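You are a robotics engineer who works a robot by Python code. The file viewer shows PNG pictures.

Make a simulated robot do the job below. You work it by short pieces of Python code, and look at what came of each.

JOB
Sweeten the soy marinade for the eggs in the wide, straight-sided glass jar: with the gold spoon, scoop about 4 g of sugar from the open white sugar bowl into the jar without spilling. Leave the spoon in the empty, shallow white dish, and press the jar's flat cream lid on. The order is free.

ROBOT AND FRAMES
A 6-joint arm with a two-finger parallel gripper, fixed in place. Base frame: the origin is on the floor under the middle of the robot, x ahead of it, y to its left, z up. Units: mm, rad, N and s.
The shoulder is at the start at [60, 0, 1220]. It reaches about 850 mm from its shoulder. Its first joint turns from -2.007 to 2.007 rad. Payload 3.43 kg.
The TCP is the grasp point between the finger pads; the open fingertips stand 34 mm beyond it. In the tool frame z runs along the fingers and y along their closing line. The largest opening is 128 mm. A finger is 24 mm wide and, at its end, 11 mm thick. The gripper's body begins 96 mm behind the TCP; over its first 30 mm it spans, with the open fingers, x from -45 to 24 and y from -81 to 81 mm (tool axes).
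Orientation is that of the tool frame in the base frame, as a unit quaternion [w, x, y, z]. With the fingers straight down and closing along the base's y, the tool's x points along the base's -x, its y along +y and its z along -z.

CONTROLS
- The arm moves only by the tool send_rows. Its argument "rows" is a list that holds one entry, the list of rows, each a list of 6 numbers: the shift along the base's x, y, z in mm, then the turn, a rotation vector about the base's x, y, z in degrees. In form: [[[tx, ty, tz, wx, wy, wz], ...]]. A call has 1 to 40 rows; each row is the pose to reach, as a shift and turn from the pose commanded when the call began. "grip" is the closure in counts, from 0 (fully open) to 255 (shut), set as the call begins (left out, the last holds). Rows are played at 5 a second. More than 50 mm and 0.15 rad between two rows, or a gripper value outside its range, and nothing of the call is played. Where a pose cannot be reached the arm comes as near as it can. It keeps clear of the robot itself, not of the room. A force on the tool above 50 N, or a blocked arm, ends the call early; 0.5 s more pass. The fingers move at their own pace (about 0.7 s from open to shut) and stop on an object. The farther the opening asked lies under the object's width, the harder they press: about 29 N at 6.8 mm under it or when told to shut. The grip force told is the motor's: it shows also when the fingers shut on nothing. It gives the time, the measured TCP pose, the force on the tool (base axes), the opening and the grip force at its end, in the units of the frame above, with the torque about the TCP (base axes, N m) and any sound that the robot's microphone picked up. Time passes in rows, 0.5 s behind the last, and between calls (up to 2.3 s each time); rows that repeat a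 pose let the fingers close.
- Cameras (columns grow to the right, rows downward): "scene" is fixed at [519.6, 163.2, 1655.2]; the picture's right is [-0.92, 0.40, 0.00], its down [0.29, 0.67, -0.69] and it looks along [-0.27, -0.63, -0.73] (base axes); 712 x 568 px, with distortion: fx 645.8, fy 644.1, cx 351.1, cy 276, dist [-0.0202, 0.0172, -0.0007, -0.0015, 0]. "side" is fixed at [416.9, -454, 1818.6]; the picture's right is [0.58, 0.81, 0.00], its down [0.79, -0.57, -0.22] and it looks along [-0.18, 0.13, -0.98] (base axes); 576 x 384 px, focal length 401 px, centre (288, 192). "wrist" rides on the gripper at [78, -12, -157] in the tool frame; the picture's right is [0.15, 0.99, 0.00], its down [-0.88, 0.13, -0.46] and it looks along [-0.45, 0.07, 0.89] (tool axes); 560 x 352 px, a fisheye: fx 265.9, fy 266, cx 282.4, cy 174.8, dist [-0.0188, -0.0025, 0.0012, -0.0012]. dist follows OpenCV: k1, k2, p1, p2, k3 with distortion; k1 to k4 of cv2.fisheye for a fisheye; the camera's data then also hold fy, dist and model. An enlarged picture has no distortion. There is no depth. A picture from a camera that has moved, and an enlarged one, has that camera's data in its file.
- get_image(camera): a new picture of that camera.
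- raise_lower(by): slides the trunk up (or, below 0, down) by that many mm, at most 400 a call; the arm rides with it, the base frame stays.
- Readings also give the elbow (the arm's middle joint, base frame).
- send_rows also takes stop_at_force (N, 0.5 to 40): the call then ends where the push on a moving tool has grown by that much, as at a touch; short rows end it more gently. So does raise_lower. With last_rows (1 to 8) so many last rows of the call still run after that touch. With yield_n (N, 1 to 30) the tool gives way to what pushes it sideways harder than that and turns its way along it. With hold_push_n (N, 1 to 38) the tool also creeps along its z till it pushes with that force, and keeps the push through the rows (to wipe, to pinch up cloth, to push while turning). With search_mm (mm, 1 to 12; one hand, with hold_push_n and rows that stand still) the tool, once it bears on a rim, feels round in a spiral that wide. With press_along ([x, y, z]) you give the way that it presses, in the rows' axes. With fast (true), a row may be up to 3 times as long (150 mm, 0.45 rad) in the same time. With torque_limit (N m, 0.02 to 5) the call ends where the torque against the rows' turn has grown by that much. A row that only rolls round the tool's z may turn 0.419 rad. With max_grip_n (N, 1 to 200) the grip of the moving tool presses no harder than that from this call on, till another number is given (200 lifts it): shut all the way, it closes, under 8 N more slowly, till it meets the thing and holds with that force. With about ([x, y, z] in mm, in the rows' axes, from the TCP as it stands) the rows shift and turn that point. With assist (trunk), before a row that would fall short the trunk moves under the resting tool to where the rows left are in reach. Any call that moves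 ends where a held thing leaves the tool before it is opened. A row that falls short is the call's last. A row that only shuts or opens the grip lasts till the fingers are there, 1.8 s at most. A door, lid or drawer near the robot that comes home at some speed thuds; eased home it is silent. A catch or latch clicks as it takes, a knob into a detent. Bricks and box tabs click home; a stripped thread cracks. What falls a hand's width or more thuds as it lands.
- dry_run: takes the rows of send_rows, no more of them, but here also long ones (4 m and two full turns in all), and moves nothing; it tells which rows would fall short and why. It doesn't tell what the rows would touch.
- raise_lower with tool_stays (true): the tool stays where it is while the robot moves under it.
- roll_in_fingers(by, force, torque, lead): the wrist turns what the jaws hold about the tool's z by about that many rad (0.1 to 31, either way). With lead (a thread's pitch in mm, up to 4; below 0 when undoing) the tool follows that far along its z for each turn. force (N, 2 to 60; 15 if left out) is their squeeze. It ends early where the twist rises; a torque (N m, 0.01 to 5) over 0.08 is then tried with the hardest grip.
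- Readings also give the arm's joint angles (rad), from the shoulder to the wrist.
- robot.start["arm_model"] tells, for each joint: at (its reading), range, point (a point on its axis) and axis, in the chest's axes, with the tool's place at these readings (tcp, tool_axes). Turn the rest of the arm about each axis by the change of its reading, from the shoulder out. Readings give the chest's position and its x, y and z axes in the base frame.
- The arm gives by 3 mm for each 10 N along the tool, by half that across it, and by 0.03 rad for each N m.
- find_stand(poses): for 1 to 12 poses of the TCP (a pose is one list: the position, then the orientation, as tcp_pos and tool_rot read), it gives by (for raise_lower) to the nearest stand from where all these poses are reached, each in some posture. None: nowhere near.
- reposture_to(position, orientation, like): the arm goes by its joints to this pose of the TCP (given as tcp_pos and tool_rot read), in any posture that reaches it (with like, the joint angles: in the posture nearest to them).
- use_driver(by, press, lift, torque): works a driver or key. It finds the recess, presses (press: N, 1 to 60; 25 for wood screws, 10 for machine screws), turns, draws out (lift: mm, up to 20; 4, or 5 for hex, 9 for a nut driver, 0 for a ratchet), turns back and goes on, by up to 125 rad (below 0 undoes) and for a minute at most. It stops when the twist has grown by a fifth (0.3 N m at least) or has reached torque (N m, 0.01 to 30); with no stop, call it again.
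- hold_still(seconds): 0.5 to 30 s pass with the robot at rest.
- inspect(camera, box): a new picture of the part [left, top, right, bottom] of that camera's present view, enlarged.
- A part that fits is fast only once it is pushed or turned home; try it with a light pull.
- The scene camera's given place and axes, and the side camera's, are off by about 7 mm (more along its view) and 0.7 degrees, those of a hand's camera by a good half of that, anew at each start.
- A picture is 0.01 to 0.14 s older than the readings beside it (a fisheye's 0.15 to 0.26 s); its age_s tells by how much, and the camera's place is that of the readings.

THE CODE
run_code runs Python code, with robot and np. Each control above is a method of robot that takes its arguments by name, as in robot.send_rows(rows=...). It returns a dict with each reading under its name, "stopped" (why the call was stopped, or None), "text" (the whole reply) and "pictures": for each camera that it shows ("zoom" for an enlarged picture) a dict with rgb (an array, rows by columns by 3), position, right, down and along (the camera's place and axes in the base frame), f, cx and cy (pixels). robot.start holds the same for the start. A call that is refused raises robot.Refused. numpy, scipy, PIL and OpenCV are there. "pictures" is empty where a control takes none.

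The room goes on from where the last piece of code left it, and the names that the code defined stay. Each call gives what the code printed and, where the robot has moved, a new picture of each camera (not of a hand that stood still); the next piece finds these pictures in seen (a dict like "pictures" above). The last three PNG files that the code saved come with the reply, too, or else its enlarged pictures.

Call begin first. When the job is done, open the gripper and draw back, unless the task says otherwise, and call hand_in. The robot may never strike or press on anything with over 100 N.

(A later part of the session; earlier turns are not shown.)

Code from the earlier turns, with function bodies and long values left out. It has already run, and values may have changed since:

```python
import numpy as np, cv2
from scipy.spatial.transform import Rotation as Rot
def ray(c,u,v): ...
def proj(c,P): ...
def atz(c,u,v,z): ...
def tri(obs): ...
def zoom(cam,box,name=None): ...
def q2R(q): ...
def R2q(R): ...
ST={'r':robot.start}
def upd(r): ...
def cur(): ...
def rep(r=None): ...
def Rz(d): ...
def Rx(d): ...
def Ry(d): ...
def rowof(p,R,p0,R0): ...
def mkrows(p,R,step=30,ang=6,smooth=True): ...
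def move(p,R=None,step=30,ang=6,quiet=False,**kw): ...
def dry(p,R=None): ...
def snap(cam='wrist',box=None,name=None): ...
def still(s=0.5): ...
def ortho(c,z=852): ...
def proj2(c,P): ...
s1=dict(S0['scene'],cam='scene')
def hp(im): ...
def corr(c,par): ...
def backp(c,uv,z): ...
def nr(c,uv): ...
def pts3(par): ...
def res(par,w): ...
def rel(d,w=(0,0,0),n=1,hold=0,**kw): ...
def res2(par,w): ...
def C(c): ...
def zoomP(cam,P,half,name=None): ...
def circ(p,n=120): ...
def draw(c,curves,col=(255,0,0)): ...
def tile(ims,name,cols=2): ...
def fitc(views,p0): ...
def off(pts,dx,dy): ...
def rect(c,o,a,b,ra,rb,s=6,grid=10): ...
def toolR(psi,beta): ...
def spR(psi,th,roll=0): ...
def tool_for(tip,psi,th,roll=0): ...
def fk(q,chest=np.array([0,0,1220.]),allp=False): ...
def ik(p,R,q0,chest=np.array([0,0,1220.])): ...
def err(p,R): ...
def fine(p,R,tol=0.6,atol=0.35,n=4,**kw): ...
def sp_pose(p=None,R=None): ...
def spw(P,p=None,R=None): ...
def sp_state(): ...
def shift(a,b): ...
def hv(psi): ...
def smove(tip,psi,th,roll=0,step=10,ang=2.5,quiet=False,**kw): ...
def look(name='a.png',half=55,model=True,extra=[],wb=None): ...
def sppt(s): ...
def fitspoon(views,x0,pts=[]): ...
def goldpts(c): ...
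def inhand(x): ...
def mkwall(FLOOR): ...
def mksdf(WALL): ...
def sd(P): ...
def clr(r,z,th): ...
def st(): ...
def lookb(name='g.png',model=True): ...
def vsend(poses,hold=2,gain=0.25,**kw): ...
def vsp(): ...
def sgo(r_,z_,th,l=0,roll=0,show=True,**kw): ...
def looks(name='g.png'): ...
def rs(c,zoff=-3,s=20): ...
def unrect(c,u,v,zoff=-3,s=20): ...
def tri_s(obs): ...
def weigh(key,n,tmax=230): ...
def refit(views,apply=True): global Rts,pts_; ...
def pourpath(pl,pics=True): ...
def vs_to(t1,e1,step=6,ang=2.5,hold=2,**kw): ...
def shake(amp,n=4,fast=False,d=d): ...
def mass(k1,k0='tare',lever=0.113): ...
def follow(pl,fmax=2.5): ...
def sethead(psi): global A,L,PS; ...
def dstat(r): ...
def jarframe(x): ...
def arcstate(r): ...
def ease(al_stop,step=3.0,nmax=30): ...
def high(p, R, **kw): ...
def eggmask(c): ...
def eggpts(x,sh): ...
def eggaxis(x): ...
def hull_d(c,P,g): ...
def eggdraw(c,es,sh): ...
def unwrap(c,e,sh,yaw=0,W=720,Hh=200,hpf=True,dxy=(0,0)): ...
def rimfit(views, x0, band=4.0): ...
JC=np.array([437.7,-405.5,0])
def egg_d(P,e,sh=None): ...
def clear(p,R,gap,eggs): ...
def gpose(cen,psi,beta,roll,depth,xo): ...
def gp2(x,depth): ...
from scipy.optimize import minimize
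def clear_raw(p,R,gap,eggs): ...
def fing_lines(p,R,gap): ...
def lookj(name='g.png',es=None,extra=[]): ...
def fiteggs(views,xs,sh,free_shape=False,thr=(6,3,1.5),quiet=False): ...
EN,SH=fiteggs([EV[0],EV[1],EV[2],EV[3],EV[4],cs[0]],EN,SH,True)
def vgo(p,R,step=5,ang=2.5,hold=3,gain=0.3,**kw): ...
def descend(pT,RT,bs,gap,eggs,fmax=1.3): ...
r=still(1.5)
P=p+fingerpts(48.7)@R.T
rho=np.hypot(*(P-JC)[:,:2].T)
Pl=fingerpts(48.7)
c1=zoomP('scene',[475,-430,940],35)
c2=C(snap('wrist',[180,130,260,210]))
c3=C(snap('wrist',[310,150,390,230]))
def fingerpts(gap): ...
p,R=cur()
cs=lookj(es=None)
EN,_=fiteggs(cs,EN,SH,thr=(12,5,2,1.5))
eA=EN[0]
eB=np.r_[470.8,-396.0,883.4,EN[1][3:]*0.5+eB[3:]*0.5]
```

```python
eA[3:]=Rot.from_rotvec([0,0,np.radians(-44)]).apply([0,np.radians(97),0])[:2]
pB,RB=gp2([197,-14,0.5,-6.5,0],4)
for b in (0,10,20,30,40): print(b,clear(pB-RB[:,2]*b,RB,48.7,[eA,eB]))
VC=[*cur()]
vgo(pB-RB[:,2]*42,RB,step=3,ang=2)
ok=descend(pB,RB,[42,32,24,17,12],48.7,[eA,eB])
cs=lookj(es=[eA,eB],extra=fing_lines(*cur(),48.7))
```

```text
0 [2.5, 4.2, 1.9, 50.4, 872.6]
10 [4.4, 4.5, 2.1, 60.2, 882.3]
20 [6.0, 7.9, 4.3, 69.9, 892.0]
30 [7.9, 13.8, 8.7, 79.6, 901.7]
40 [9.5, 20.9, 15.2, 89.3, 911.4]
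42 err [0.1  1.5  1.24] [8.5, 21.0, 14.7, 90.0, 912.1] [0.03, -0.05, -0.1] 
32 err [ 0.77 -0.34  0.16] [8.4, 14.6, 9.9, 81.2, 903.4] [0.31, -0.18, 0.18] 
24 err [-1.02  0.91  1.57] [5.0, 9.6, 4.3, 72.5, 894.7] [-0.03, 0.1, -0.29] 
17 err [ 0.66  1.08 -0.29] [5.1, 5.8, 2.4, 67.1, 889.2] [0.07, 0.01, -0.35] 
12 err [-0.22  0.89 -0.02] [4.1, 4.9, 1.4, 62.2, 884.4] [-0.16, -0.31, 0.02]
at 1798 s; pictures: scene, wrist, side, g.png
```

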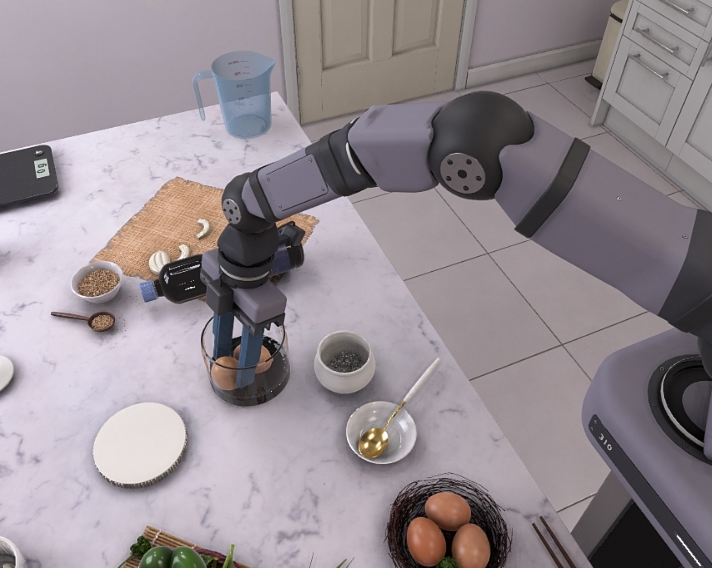

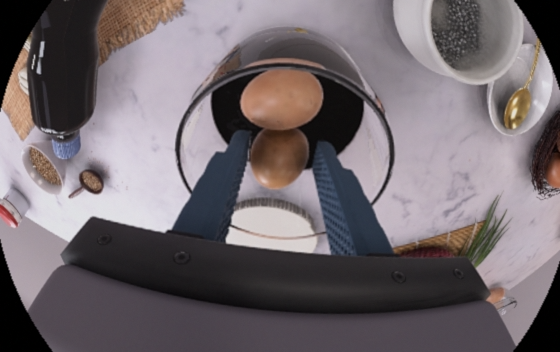

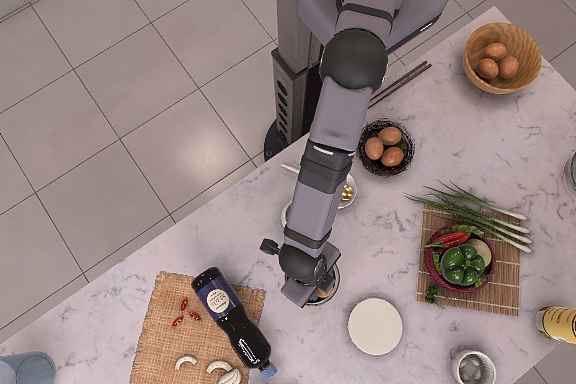

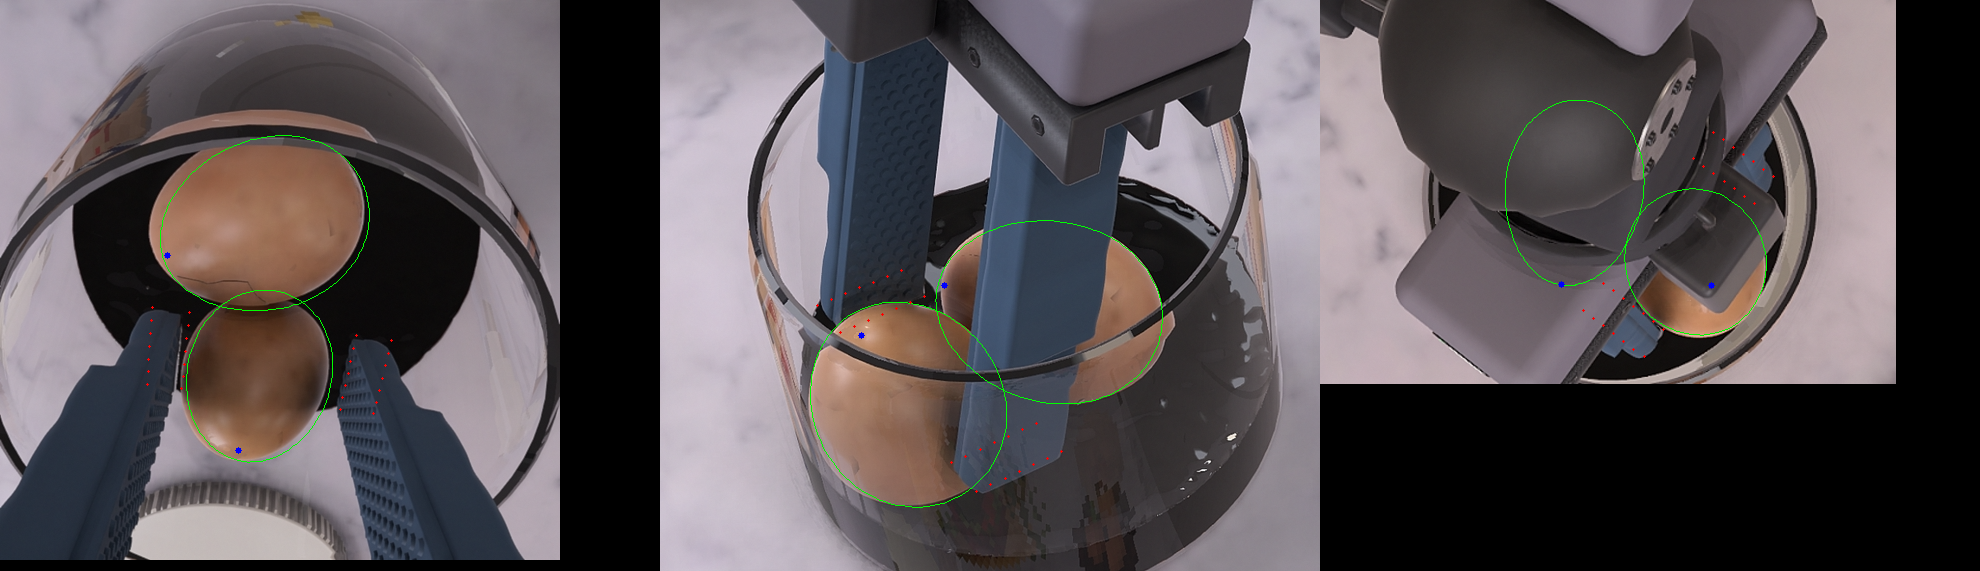

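```python
import inspect as _i
print(cur()); print(VC); print(pB,RB); print(eA,eB)
```

```text
(array([ 454.4, -399.4,  920.5]), array([[-0.93, -0.29,  0.24],
       [-0.29,  0.96,  0.07],
       [-0.24, -0.01, -0.97]]))
[array([ 454.44, -400.04,  920.46]), array([[-0.93, -0.29,  0.23],
       [-0.28,  0.96,  0.06],
       [-0.24, -0.01, -0.97]])]
[ 457.27 -399.56  908.8 ] [[-0.93 -0.29  0.23]
 [-0.28  0.96  0.06]
 [-0.24 -0.01 -0.97]]
[ 430.46 -414.44  875.59    1.18    1.22] [ 470.8  -396.    883.4     0.07    0.22]
at 1798 s; pictures: none, as the robot has not moved
```

```python
cs=lookj('g.png')
w=robot.get_image(camera='wrist')
from PIL import Image
Image.fromarray(w['pictures']['wrist']['rgb']).resize((1120,704)).save('w.png')
print(clear(*cur(),48.7,[eA,eB]))
```

```text
[4.1, 4.9, 1.4, 62.2, 884.4]
at 1802 s; pictures: g.png, w.png
```

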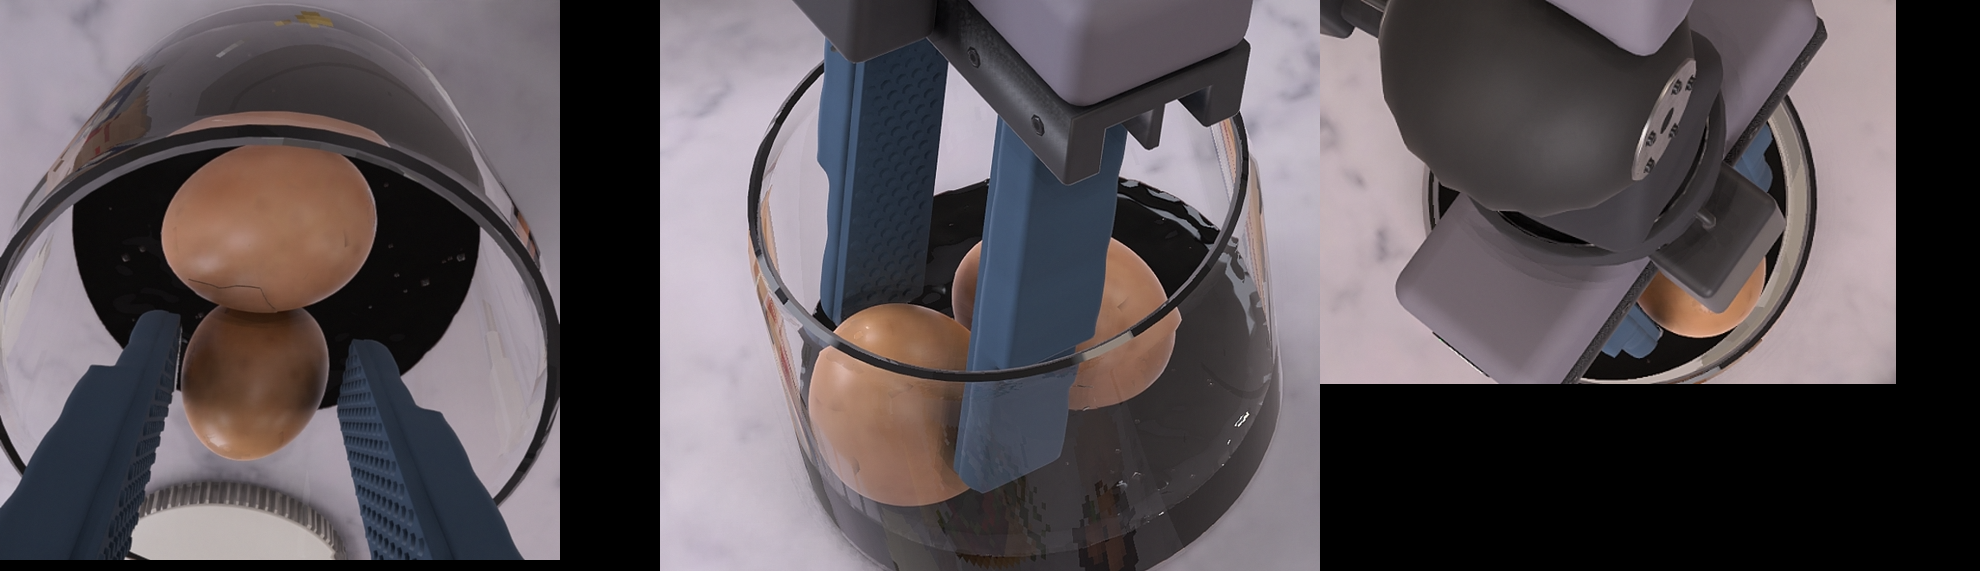

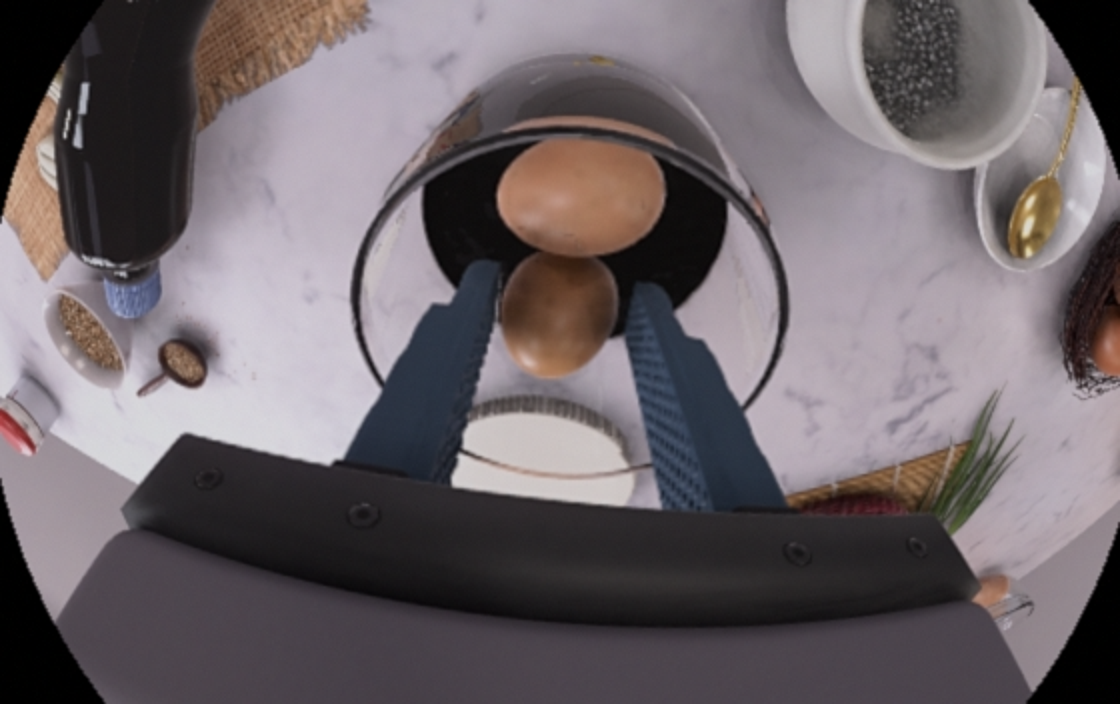

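```python
es,_=fiteggs(cs[:2],[eA,eB],SH)
print(es)
ims=[]
for c in cs:
    c2=dict(c);c2['rgb']=eggdraw(c,es,SH);ims.append(draw(c2,fing_lines(*cur(),48.7))[:,:660])
tile(ims,'g.png',3)
p,R=cur()
for e in es: print((e[:3]-p)@R)
print(clear(pB,RB,48.7,es))
```

```text
centre [ 427.64 -413.12  874.61] axis [ 0.61 -0.79 -0.05] tilt 93 az -53 bottom z 852.4 top 897.0
centre [ 470.45 -397.81  880.98] axis [ 0.21 -0.02  0.98] tilt 12 az -6 bottom z 851.7 top 910.1
shape [59.02 44.47  0.07] rms 0.5148512420278011 off [-0.01  0.6   0.02 -0.02]
[array([ 427.64, -413.12,  874.61,    1.29,    0.98]), array([ 470.45, -397.81,  880.98,    0.02,    0.21])]
[39.91 -5.   37.31]
[-5.69 -2.92 42.21]
[2.5, 8.2, 0.3, 50.4, 872.6]
at 1802 s; pictures: g.png
```

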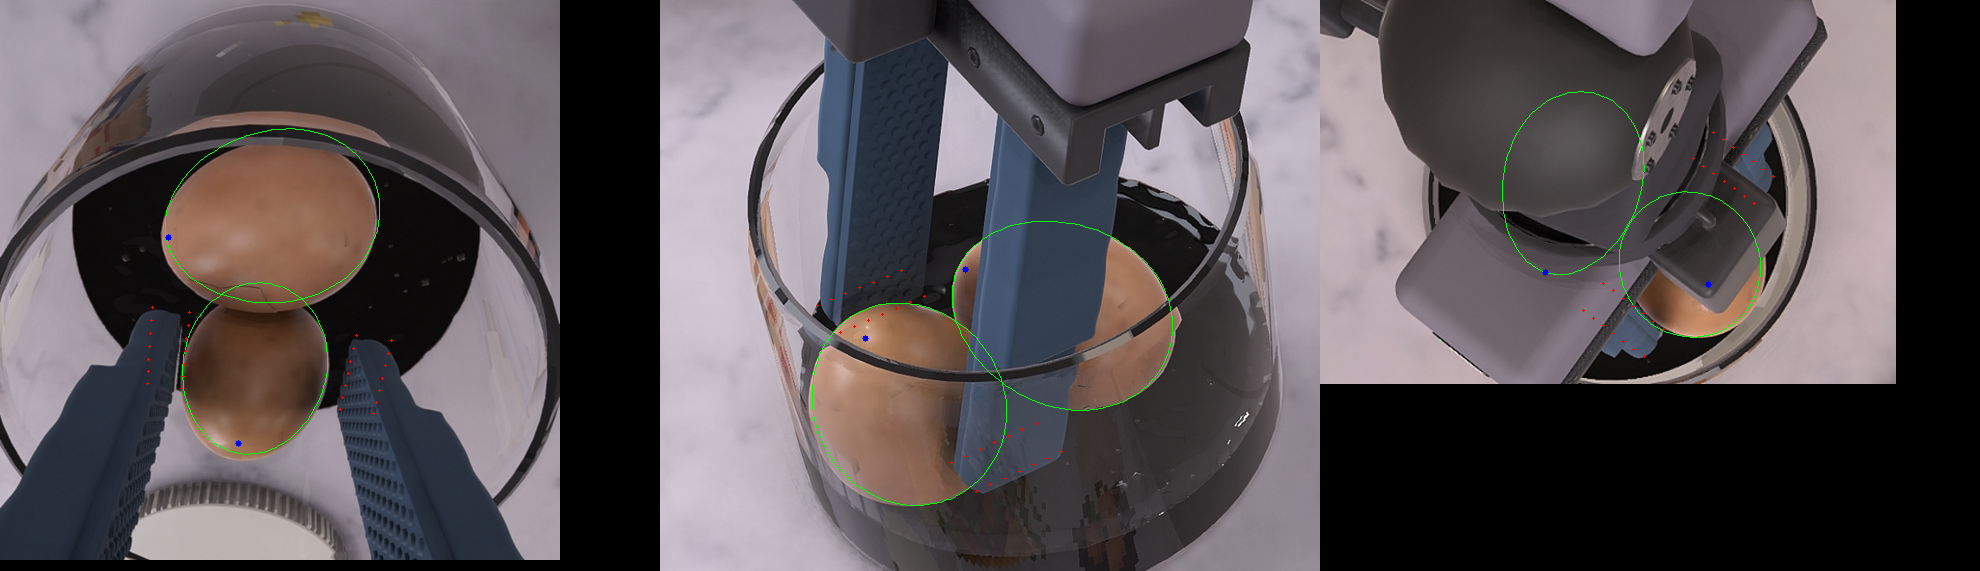

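```python
eA=np.r_[es[0][:3]+[1,-1,1.5],es[0][3:]]
pB2=pB-RB[:,1]*1.0
ok=descend(pB2,RB,[12,8,4],48.7,[eA,eB])
cs=lookj('g.png',extra=fing_lines(*cur(),48.7))
```

```text
12 err [ 0.03 -0.58  0.46] [3.6, 7.6, 1.6, 61.7, 883.8] [-0.18, -0.01, -0.02] 
8 err [ 0.39  0.77 -1.69] [4.4, 6.6, 2.3, 59.8, 882.0] [-0.01, -0.09, -0.02] 
4 err [ 0.46 -1.07  0.4 ] [2.1, 7.2, -0.2, 53.9, 876.0] [-0.02, -0.08, 0.08]
at 1810 s; pictures: scene, wrist, side, g.png
```

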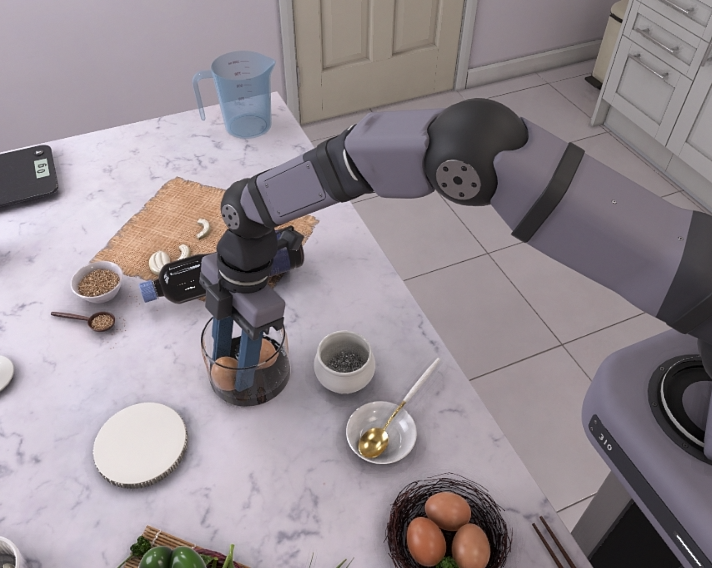

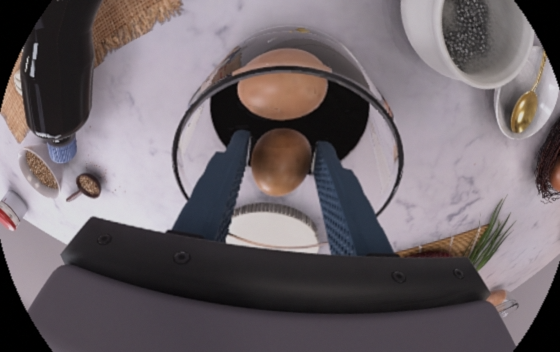

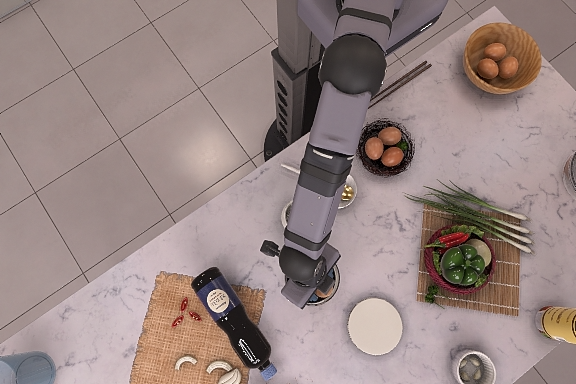

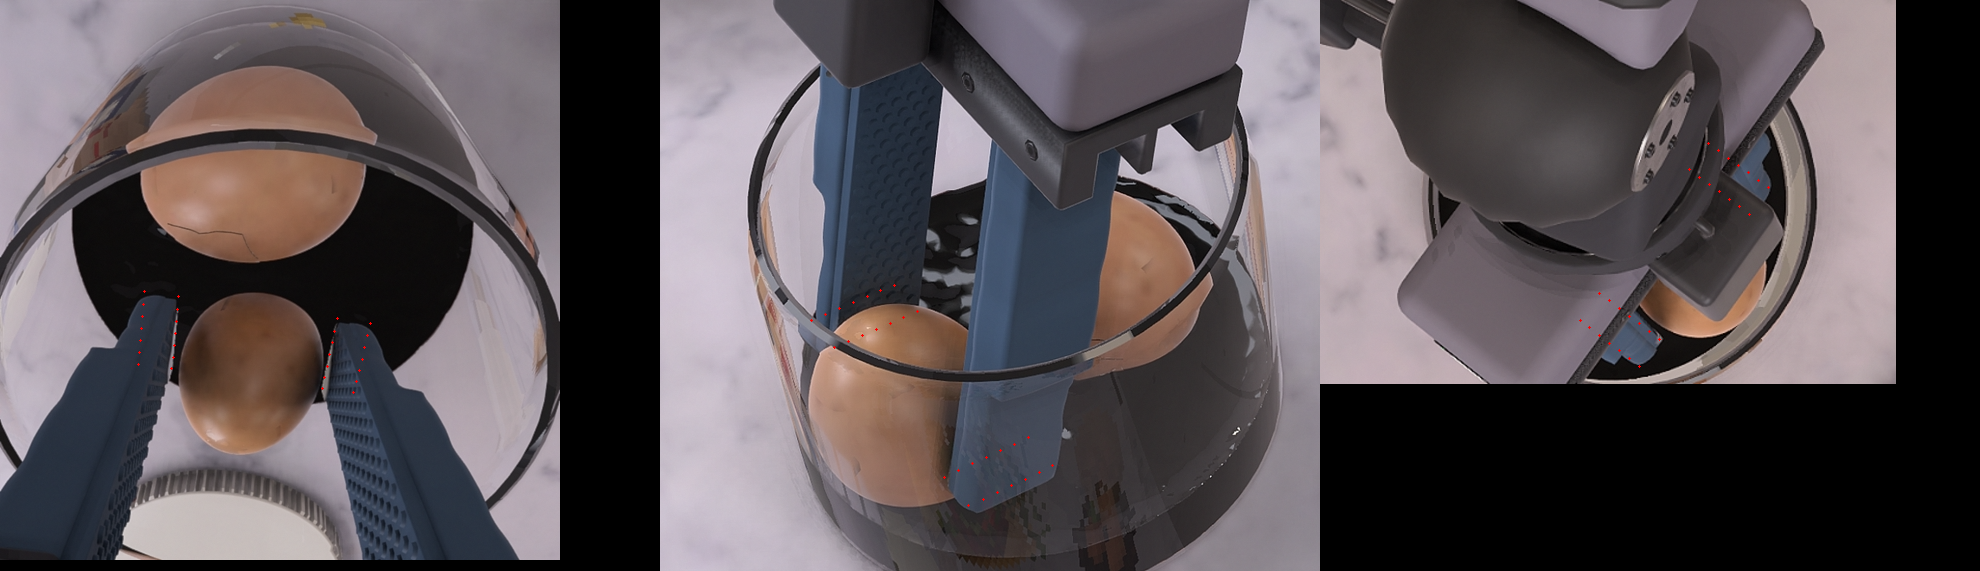

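```python
ok=descend(pB2+RB[:,1]*0.3,RB,[0],48.7,[eA,eB])
if ok:
    r=vgo(VC[0],VC[1],hold=8,gain=0,grip=255,max_grip_n=4)
    rep();print(r.get('mean force'),r['text'][-300:])
cs=lookj('g.png',extra=fing_lines(*cur(),ST['r']['finger_gap']))
```

```text
0 err [-0.54 -0.12 -1.72] [1.9, 7.6, 1.3, 52.3, 874.5] [0.09, 0.04, -0.22] 
t 1820.1 tcp [458.0, -400.4, 909.1] q [0.121, -0.147, 0.982, 0.014] F [0.4, -0.7, 0.5] T [0.01, 0.0, 0.0] gap 44.8 2.7 j [0.887, 1.112, 0.0, 1.155, 0.316, 0.799, -1.396] stop None
[-0.01, -0.06, -0.07] .7
joint angles: [0.887, 1.112, 0.0, 1.155, 0.316, 0.799, -1.396]
elbow: [236.7, -218.0, 1320.2]
joints allow a turn about the tool's z of: [4.363, -1.571]
trunk travel left (down, up): [-900.0, 90.0]
chest position: [-0.2, 0.3, 1219.5]
chest axes: [[1.0, 0.0, 0.0], [0.0, 1.0, 0.0], [0.0, 0.0, 1.0]]
at 1821 s; pictures: scene, wrist, side, g.png
```

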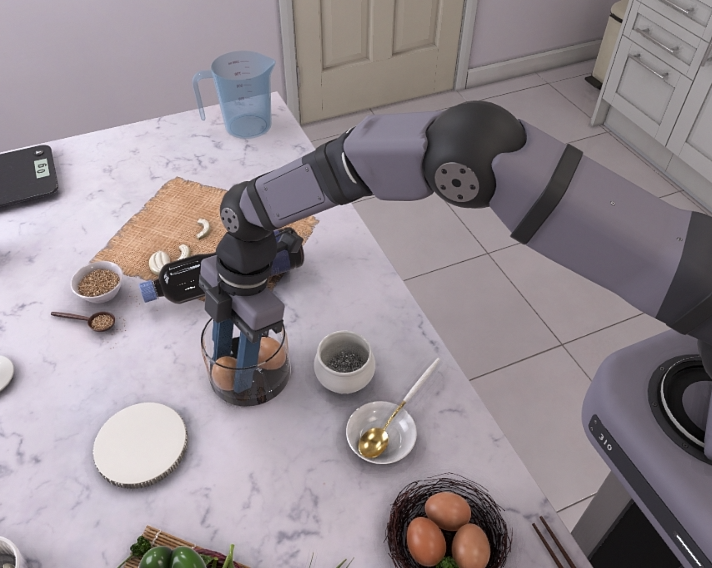

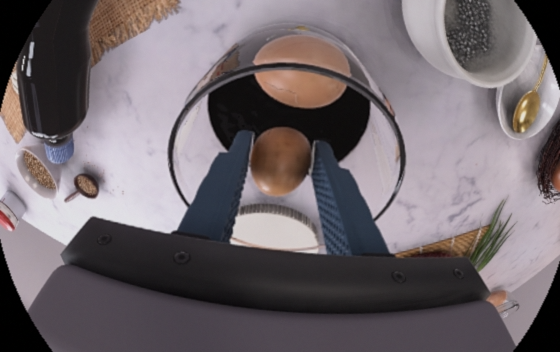

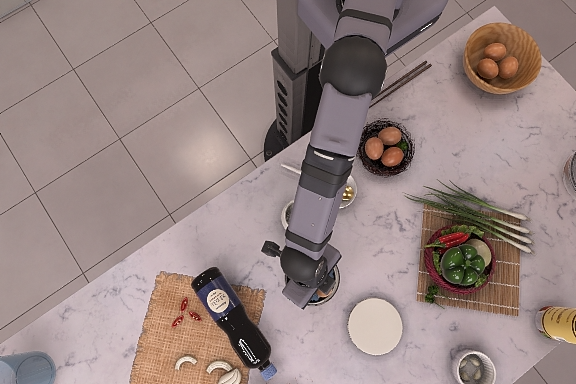

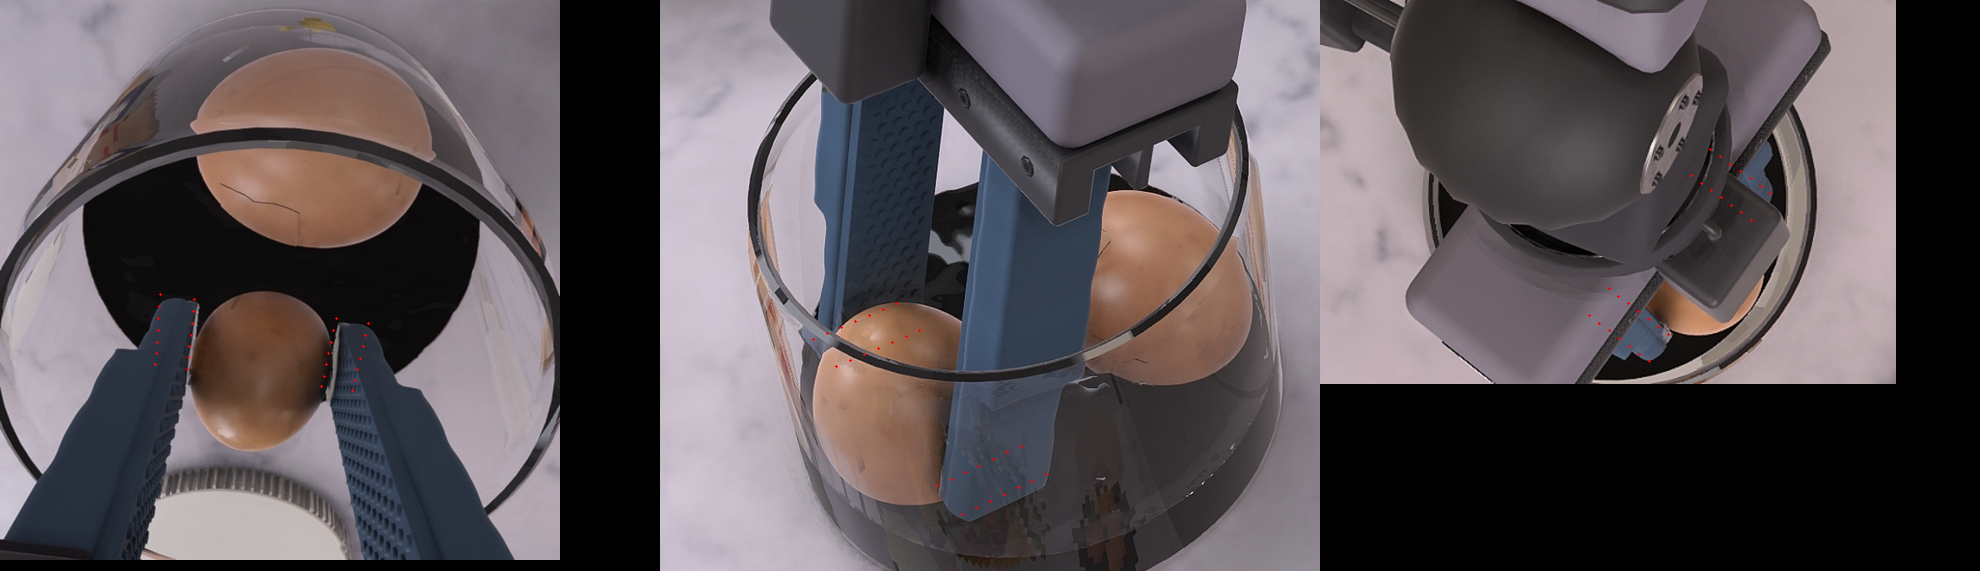

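```python
pG,RG=cur();VG=[VC[0].copy(),VC[1].copy()]
eB_t=(eB[:3]-pG)@RG; print('egg in tool',eB_t)
J3=JC.copy()
def around(p,R,a,dr=0,dz=0):
    az=np.degrees(np.arctan2(*(eB[:3]-J3)[1::-1]))
    q=p+hv(az)*dr+[0,0,dz]
    return J3+Rz(a)@(q-J3),Rz(a)@R
print(JC, np.degrees(np.arctan2(*(eB[:3]-J3)[1::-1])))
for a in (0,33,66):
    p_,R_=around(pG,RG,a,-3,4);print(a,p_,clear(p_,R_,44.8,[eA]))
print(dry(*around(pG,RG,66,-3,4)))
print(dry(*around(pG,RG,70,0,0)))
r=vgo(*around(VG[0],VG[1],0,-3,4),step=2,hold=4,stop_at_force=3);rep();print(r.get('mean force'))
cs=lookj('g.png',extra=fing_lines(*cur(),ST['r']['finger_gap']))
```

```text
egg in tool [-6.92  0.68 28.2 ]
[ 437.7 -405.5    0. ] 16.013958827326313
0 [ 455.12 -401.23  913.1 ] [5.1, 5.1, 54.8, 876.9]
33 [ 449.98 -392.43  913.1 ] [5.1, 6.4, 54.8, 876.9]
66 [ 440.88 -387.85  913.1 ] [5.1, -1.8, 54.8, 876.9]
every row is in reach
None
every row is in reach
None
t 1825.3 tcp [454.9, -401.5, 912.7] q [0.121, -0.147, 0.982, 0.014] F [-0.3, -0.5, -1.1] T [-0.01, -0.01, 0.0] gap 44.7 2.9 j [0.892, 1.103, 0.0, 1.162, 0.314, 0.803, -1.4] stop None
[-0.24, 0.06, -0.38]
at 1826 s; pictures: scene, wrist, side, g.png
```

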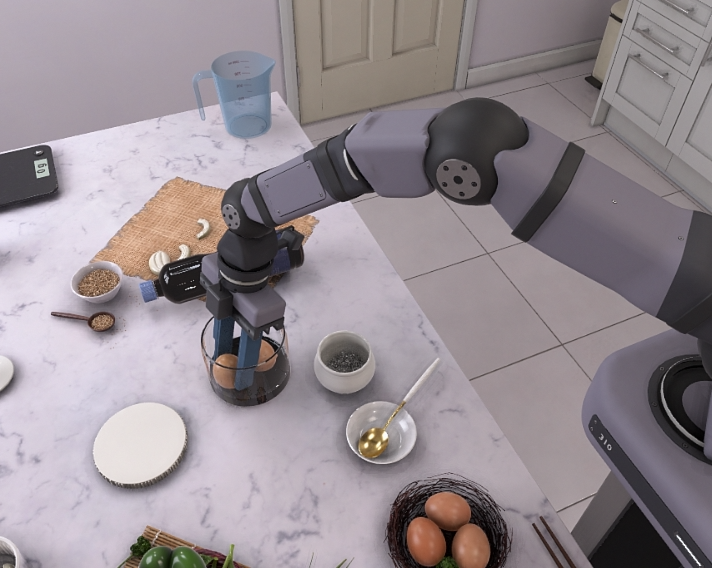

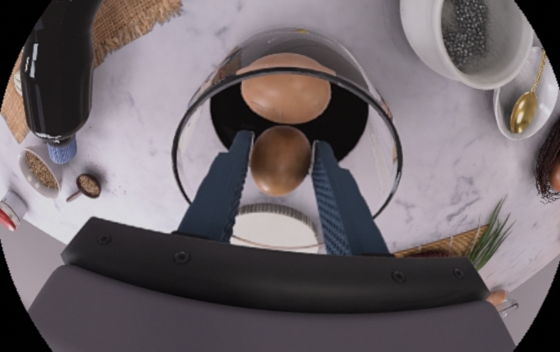

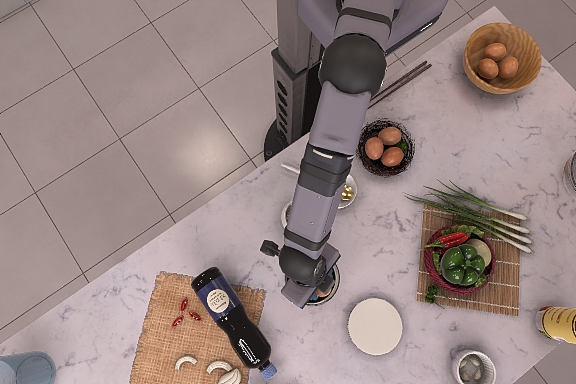

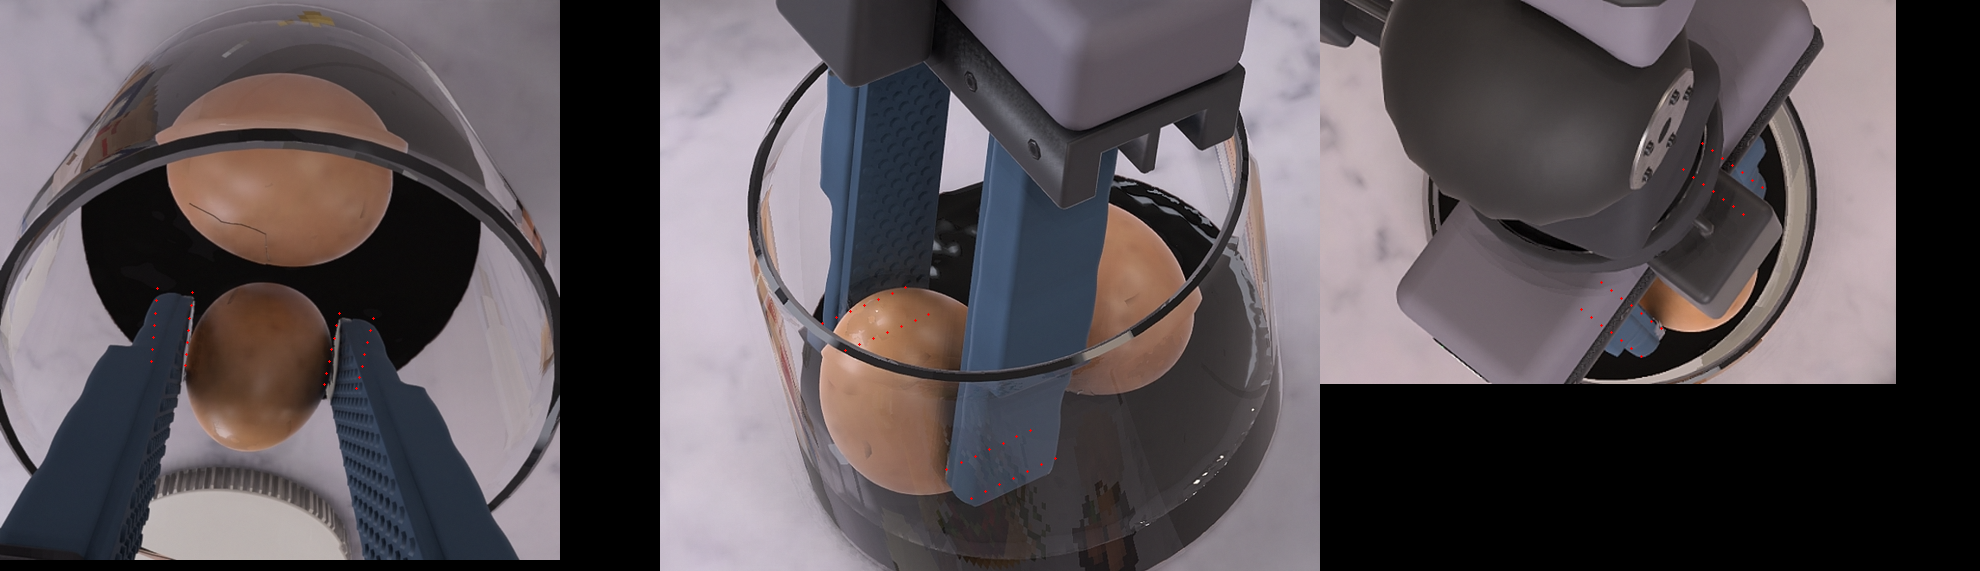

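```python
def sweep(a0,a1,dr,dz,st=3):
    n=int(np.ceil(abs(a1-a0)/st))
    return vsend([around(VG[0],VG[1],a,dr,dz) for a in np.linspace(a0,a1,n+1)[1:]],4,0.3,stop_at_force=2.5)
r=sweep(0,34,-4,4);rep();print(r.get('mean force'),clear(*cur(),44.7,[eA]), (cur()[0]-around(pG,RG,34,-4,4)[0]))
cs=lookj('g.png',extra=fing_lines(*cur(),ST['r']['finger_gap']))
```

```text
t 1831.9 tcp [448.6, -393.3, 912.1] q [0.111, -0.424, 0.897, 0.049] F [-0.7, -0.3, 0.3] T [-0.01, 0.03, 0.01] gap 44.7 2.4 j [0.897, 1.196, 0.0, 0.965, 0.276, 1.042, -1.929] stop None
[-0.03, -0.12, -0.59] [6.5, 4.8, 54.0, 876.0] [-0.51 -0.31 -1.  ]
at 1833 s; pictures: scene, wrist, side, g.png
```

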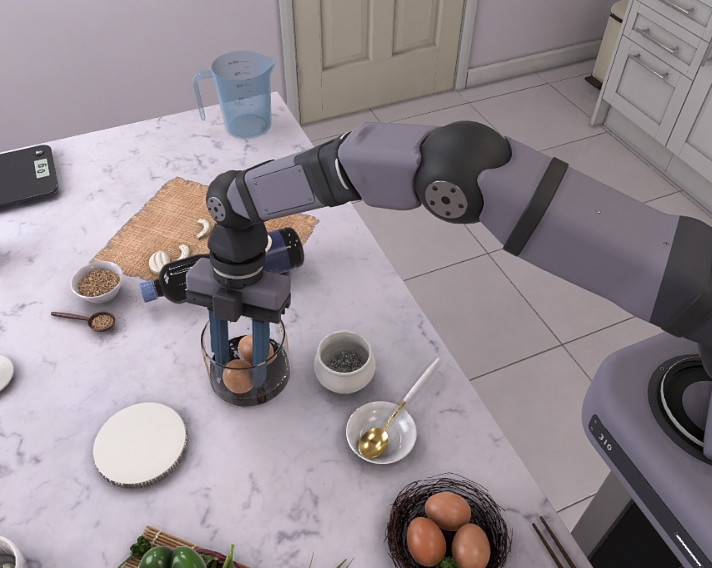

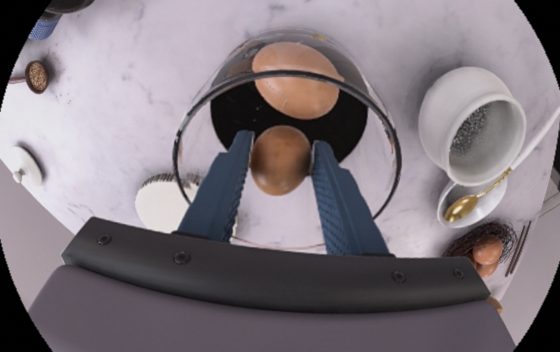

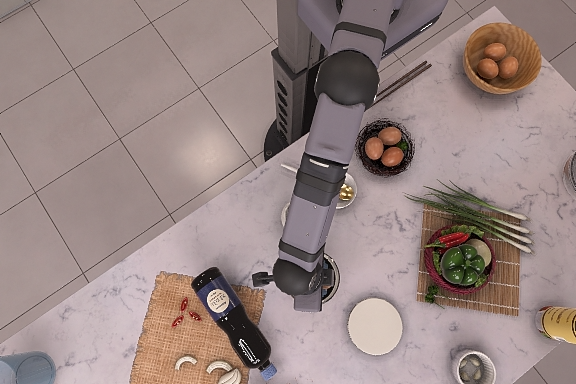

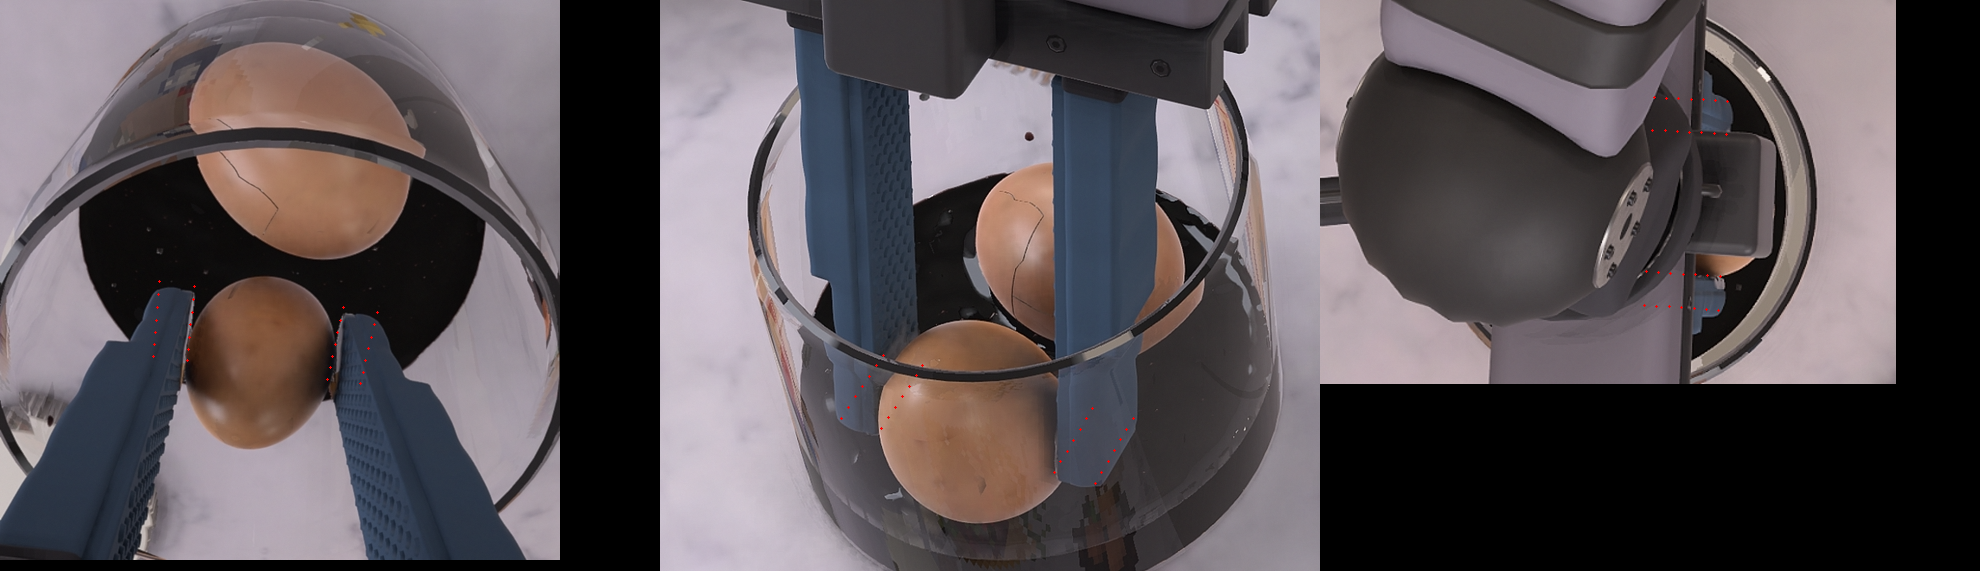

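```python
c=cs[1]
P_=atz(c,np.array([1029-660,136]),851) if True else None
print(P_)
s0=robot.start['pictures']['scene']; s1=seen['scene']
uv=proj2(C(dict(s1,cam='scene')),np.array([P_]))[0] if False else None
a=s0['rgb'][290:380,195:305];b=s1['rgb'][290:380,195:305]
tile([cv2.resize(a,None,fx=6,fy=6,interpolation=cv2.INTER_CUBIC),cv2.resize(b,None,fx=6,fy=6,interpolation=cv2.INTER_CUBIC)],'h.png',2)
p,R=cur()
eB1=np.r_[p+R@eB_t,Rz(34)[:2,:2]@eB[3:]]
es,_=fiteggs(cs[:2],[np.r_[415,-420,876,1.2,0.98],eB1],SH)
ims=[]
for c in cs[:2]:
    c2=dict(c);c2['rgb']=eggdraw(c,es,SH);ims.append(c2['rgb'][:,:660])
tile(ims,'g.png',3)
```

```text
Traceback (most recent call last):
  File "code93", line 2, in <module>
    P_=atz(c,np.array([1029-660,136]),851) if True else None
       ~~~^^^^^^^^^^^^^^^^^^^^^^^^^^^^^^^^
TypeError: atz() missing 1 required positional argument: 'z'
at 1833 s; pictures: none, as the robot has not moved
```

```python
c=cs[1]
print(atz(c,1029-660,136,851))
s0=robot.start['pictures']['scene']; s1=seen['scene']
a=s0['rgb'][290:380,195:305];b=s1['rgb'][290:380,195:305]
tile([cv2.resize(a,None,fx=6,fy=6,interpolation=cv2.INTER_CUBIC),cv2.resize(b,None,fx=6,fy=6,interpolation=cv2.INTER_CUBIC)],'h.png',2)
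p,R=cur()
eB1=np.r_[p+R@eB_t,Rz(34)[:2,:2]@eB[3:]]
es,_=fiteggs(cs[:2],[np.r_[415,-420,876,1.2,0.98],eB1],SH)
ims=[]
for c in cs[:2]:
    c2=dict(c);c2['rgb']=eggdraw(c,es,SH);ims.append(c2['rgb'][:,:660])
tile(ims,'g.png',3)
```

```text
[ 415.13 -489.28  851.  ]
centre [ 417.86 -425.91  876.43] axis [ 0.54 -0.82  0.17] tilt 80 az -56 bottom z 853.6 top 898.6
centre [ 457.62 -383.27  885.8 ] axis [0.15 0.02 0.99] tilt 9 az 6 bottom z 856.4 top 915.1
shape [59.02 44.47  0.07] rms 0.37106330380551883 off [-0.02  0.12  0.    0.01]
at 1833 s; pictures: h.png, g.png
```

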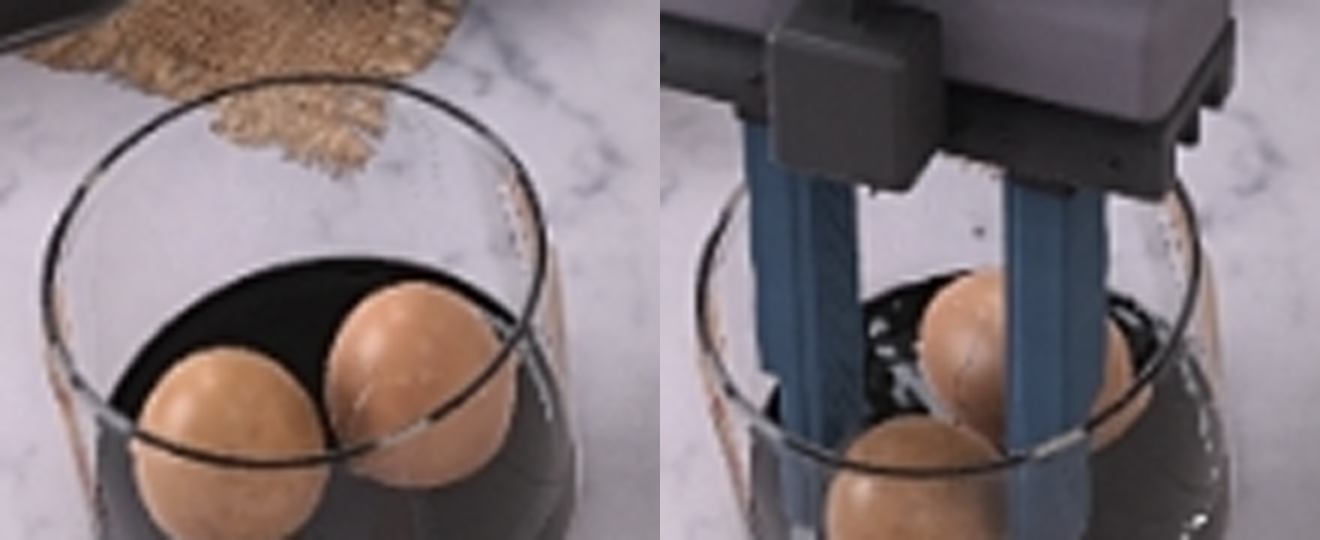

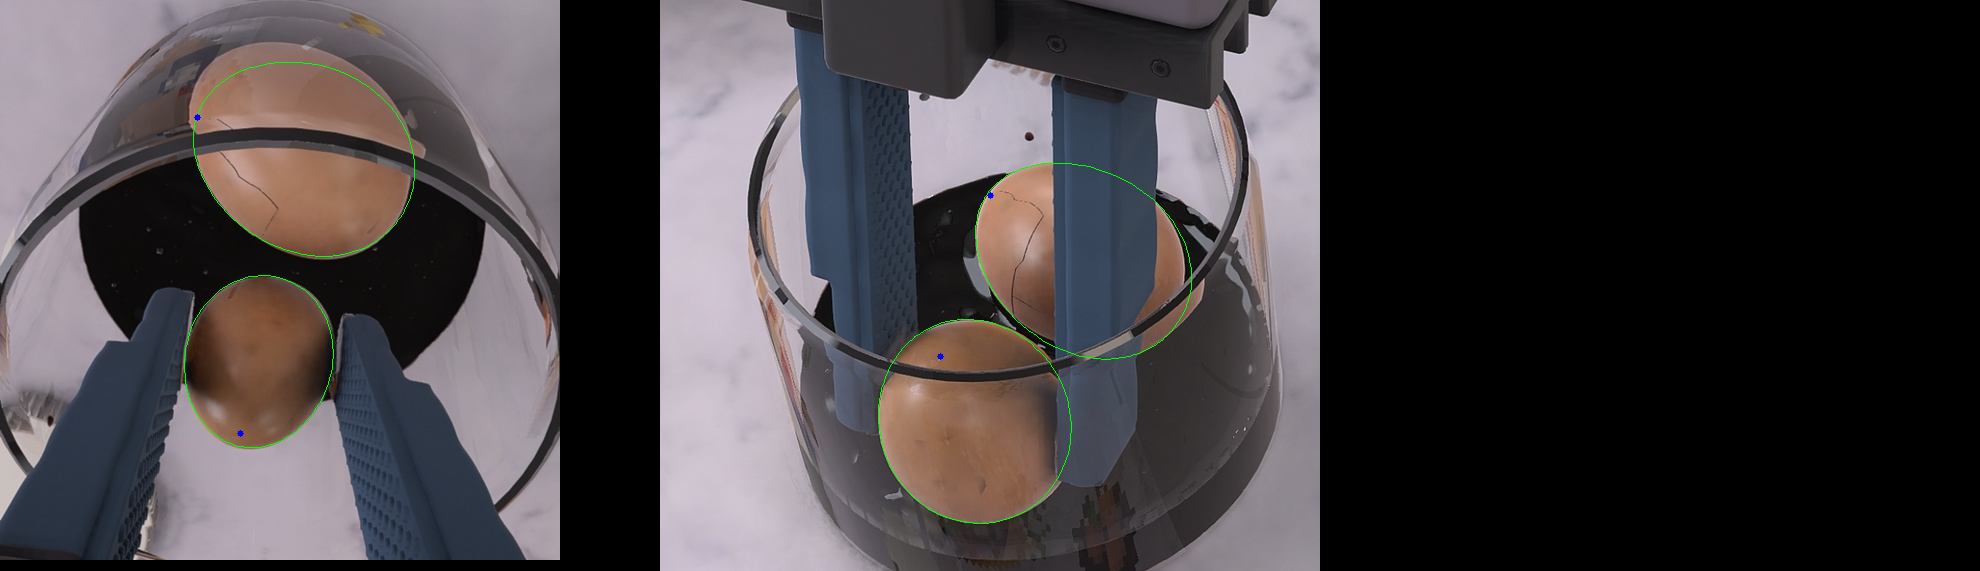

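```python
still(1.0)
c1=zoomP('scene',np.array([425,-450,880.]),45)
c2=zoomP('wrist',np.array([415,-480,851.]),60)
tile([c1['rgb'],c2['rgb']],'h.png',2)
```

```text
Traceback (most recent call last):
  File "code95", line 2, in <module>
    c1=zoomP('scene',np.array([425,-450,880.]),45)
  File "code10", line 4, in zoomP
    base=C(snap(cam)) if cam=='wrist' else C(s1 if cam=='scene' else s2)
                                           ~^^^^^^^^^^^^^^^^^^^^^^^^^^^^
  File "code10", line 2, in C
    def C(c): return corr(c,PAR)
                     ~~~~^^^^^^^
  File "code6", line 27, in corr
    c=dict(c);k={'scene':0,'side':6,'wrist':12}[c['cam']];d=par[k:k+6]
                                                ~^^^^^^^
KeyError: 'cam'
at 1836 s; pictures: scene, wrist, side
```

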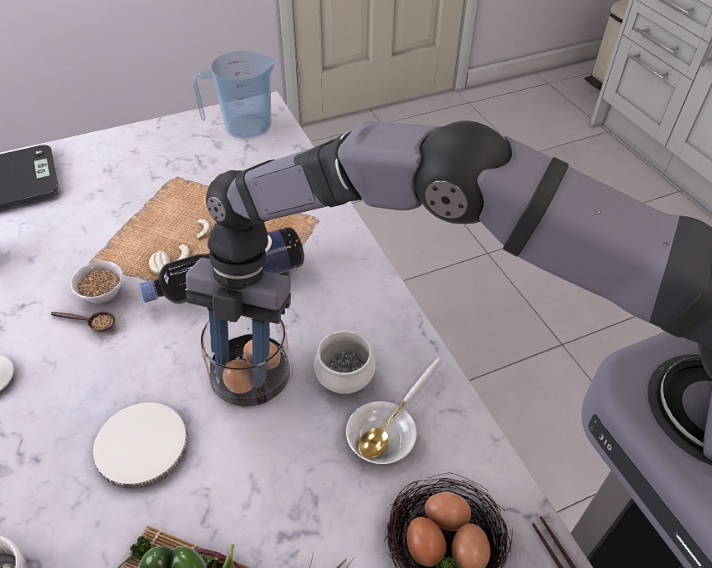

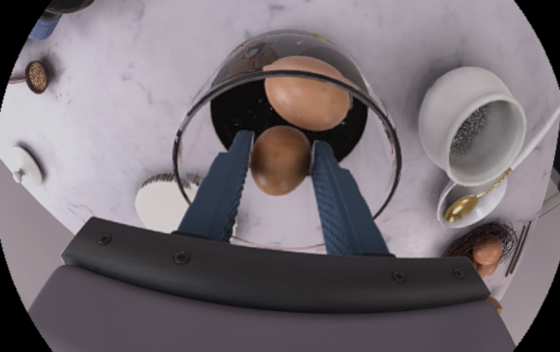

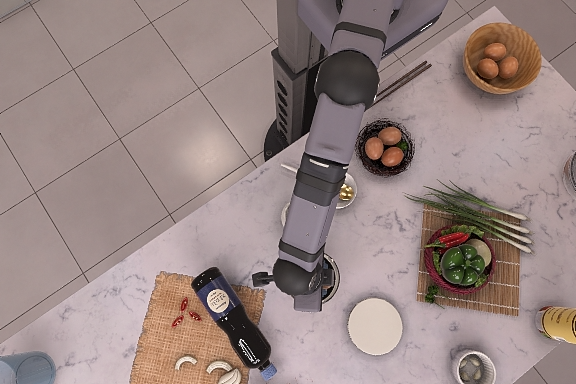

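```python
s1=snap('scene')
c1=zoomP('scene',np.array([425,-450,880.]),60)
c2=zoomP('wrist',np.array([415,-480,851.]),70)
tile([c1['rgb'],c2['rgb']],'h.png',2)
```

```text
at 1839 s; pictures: h.png
```

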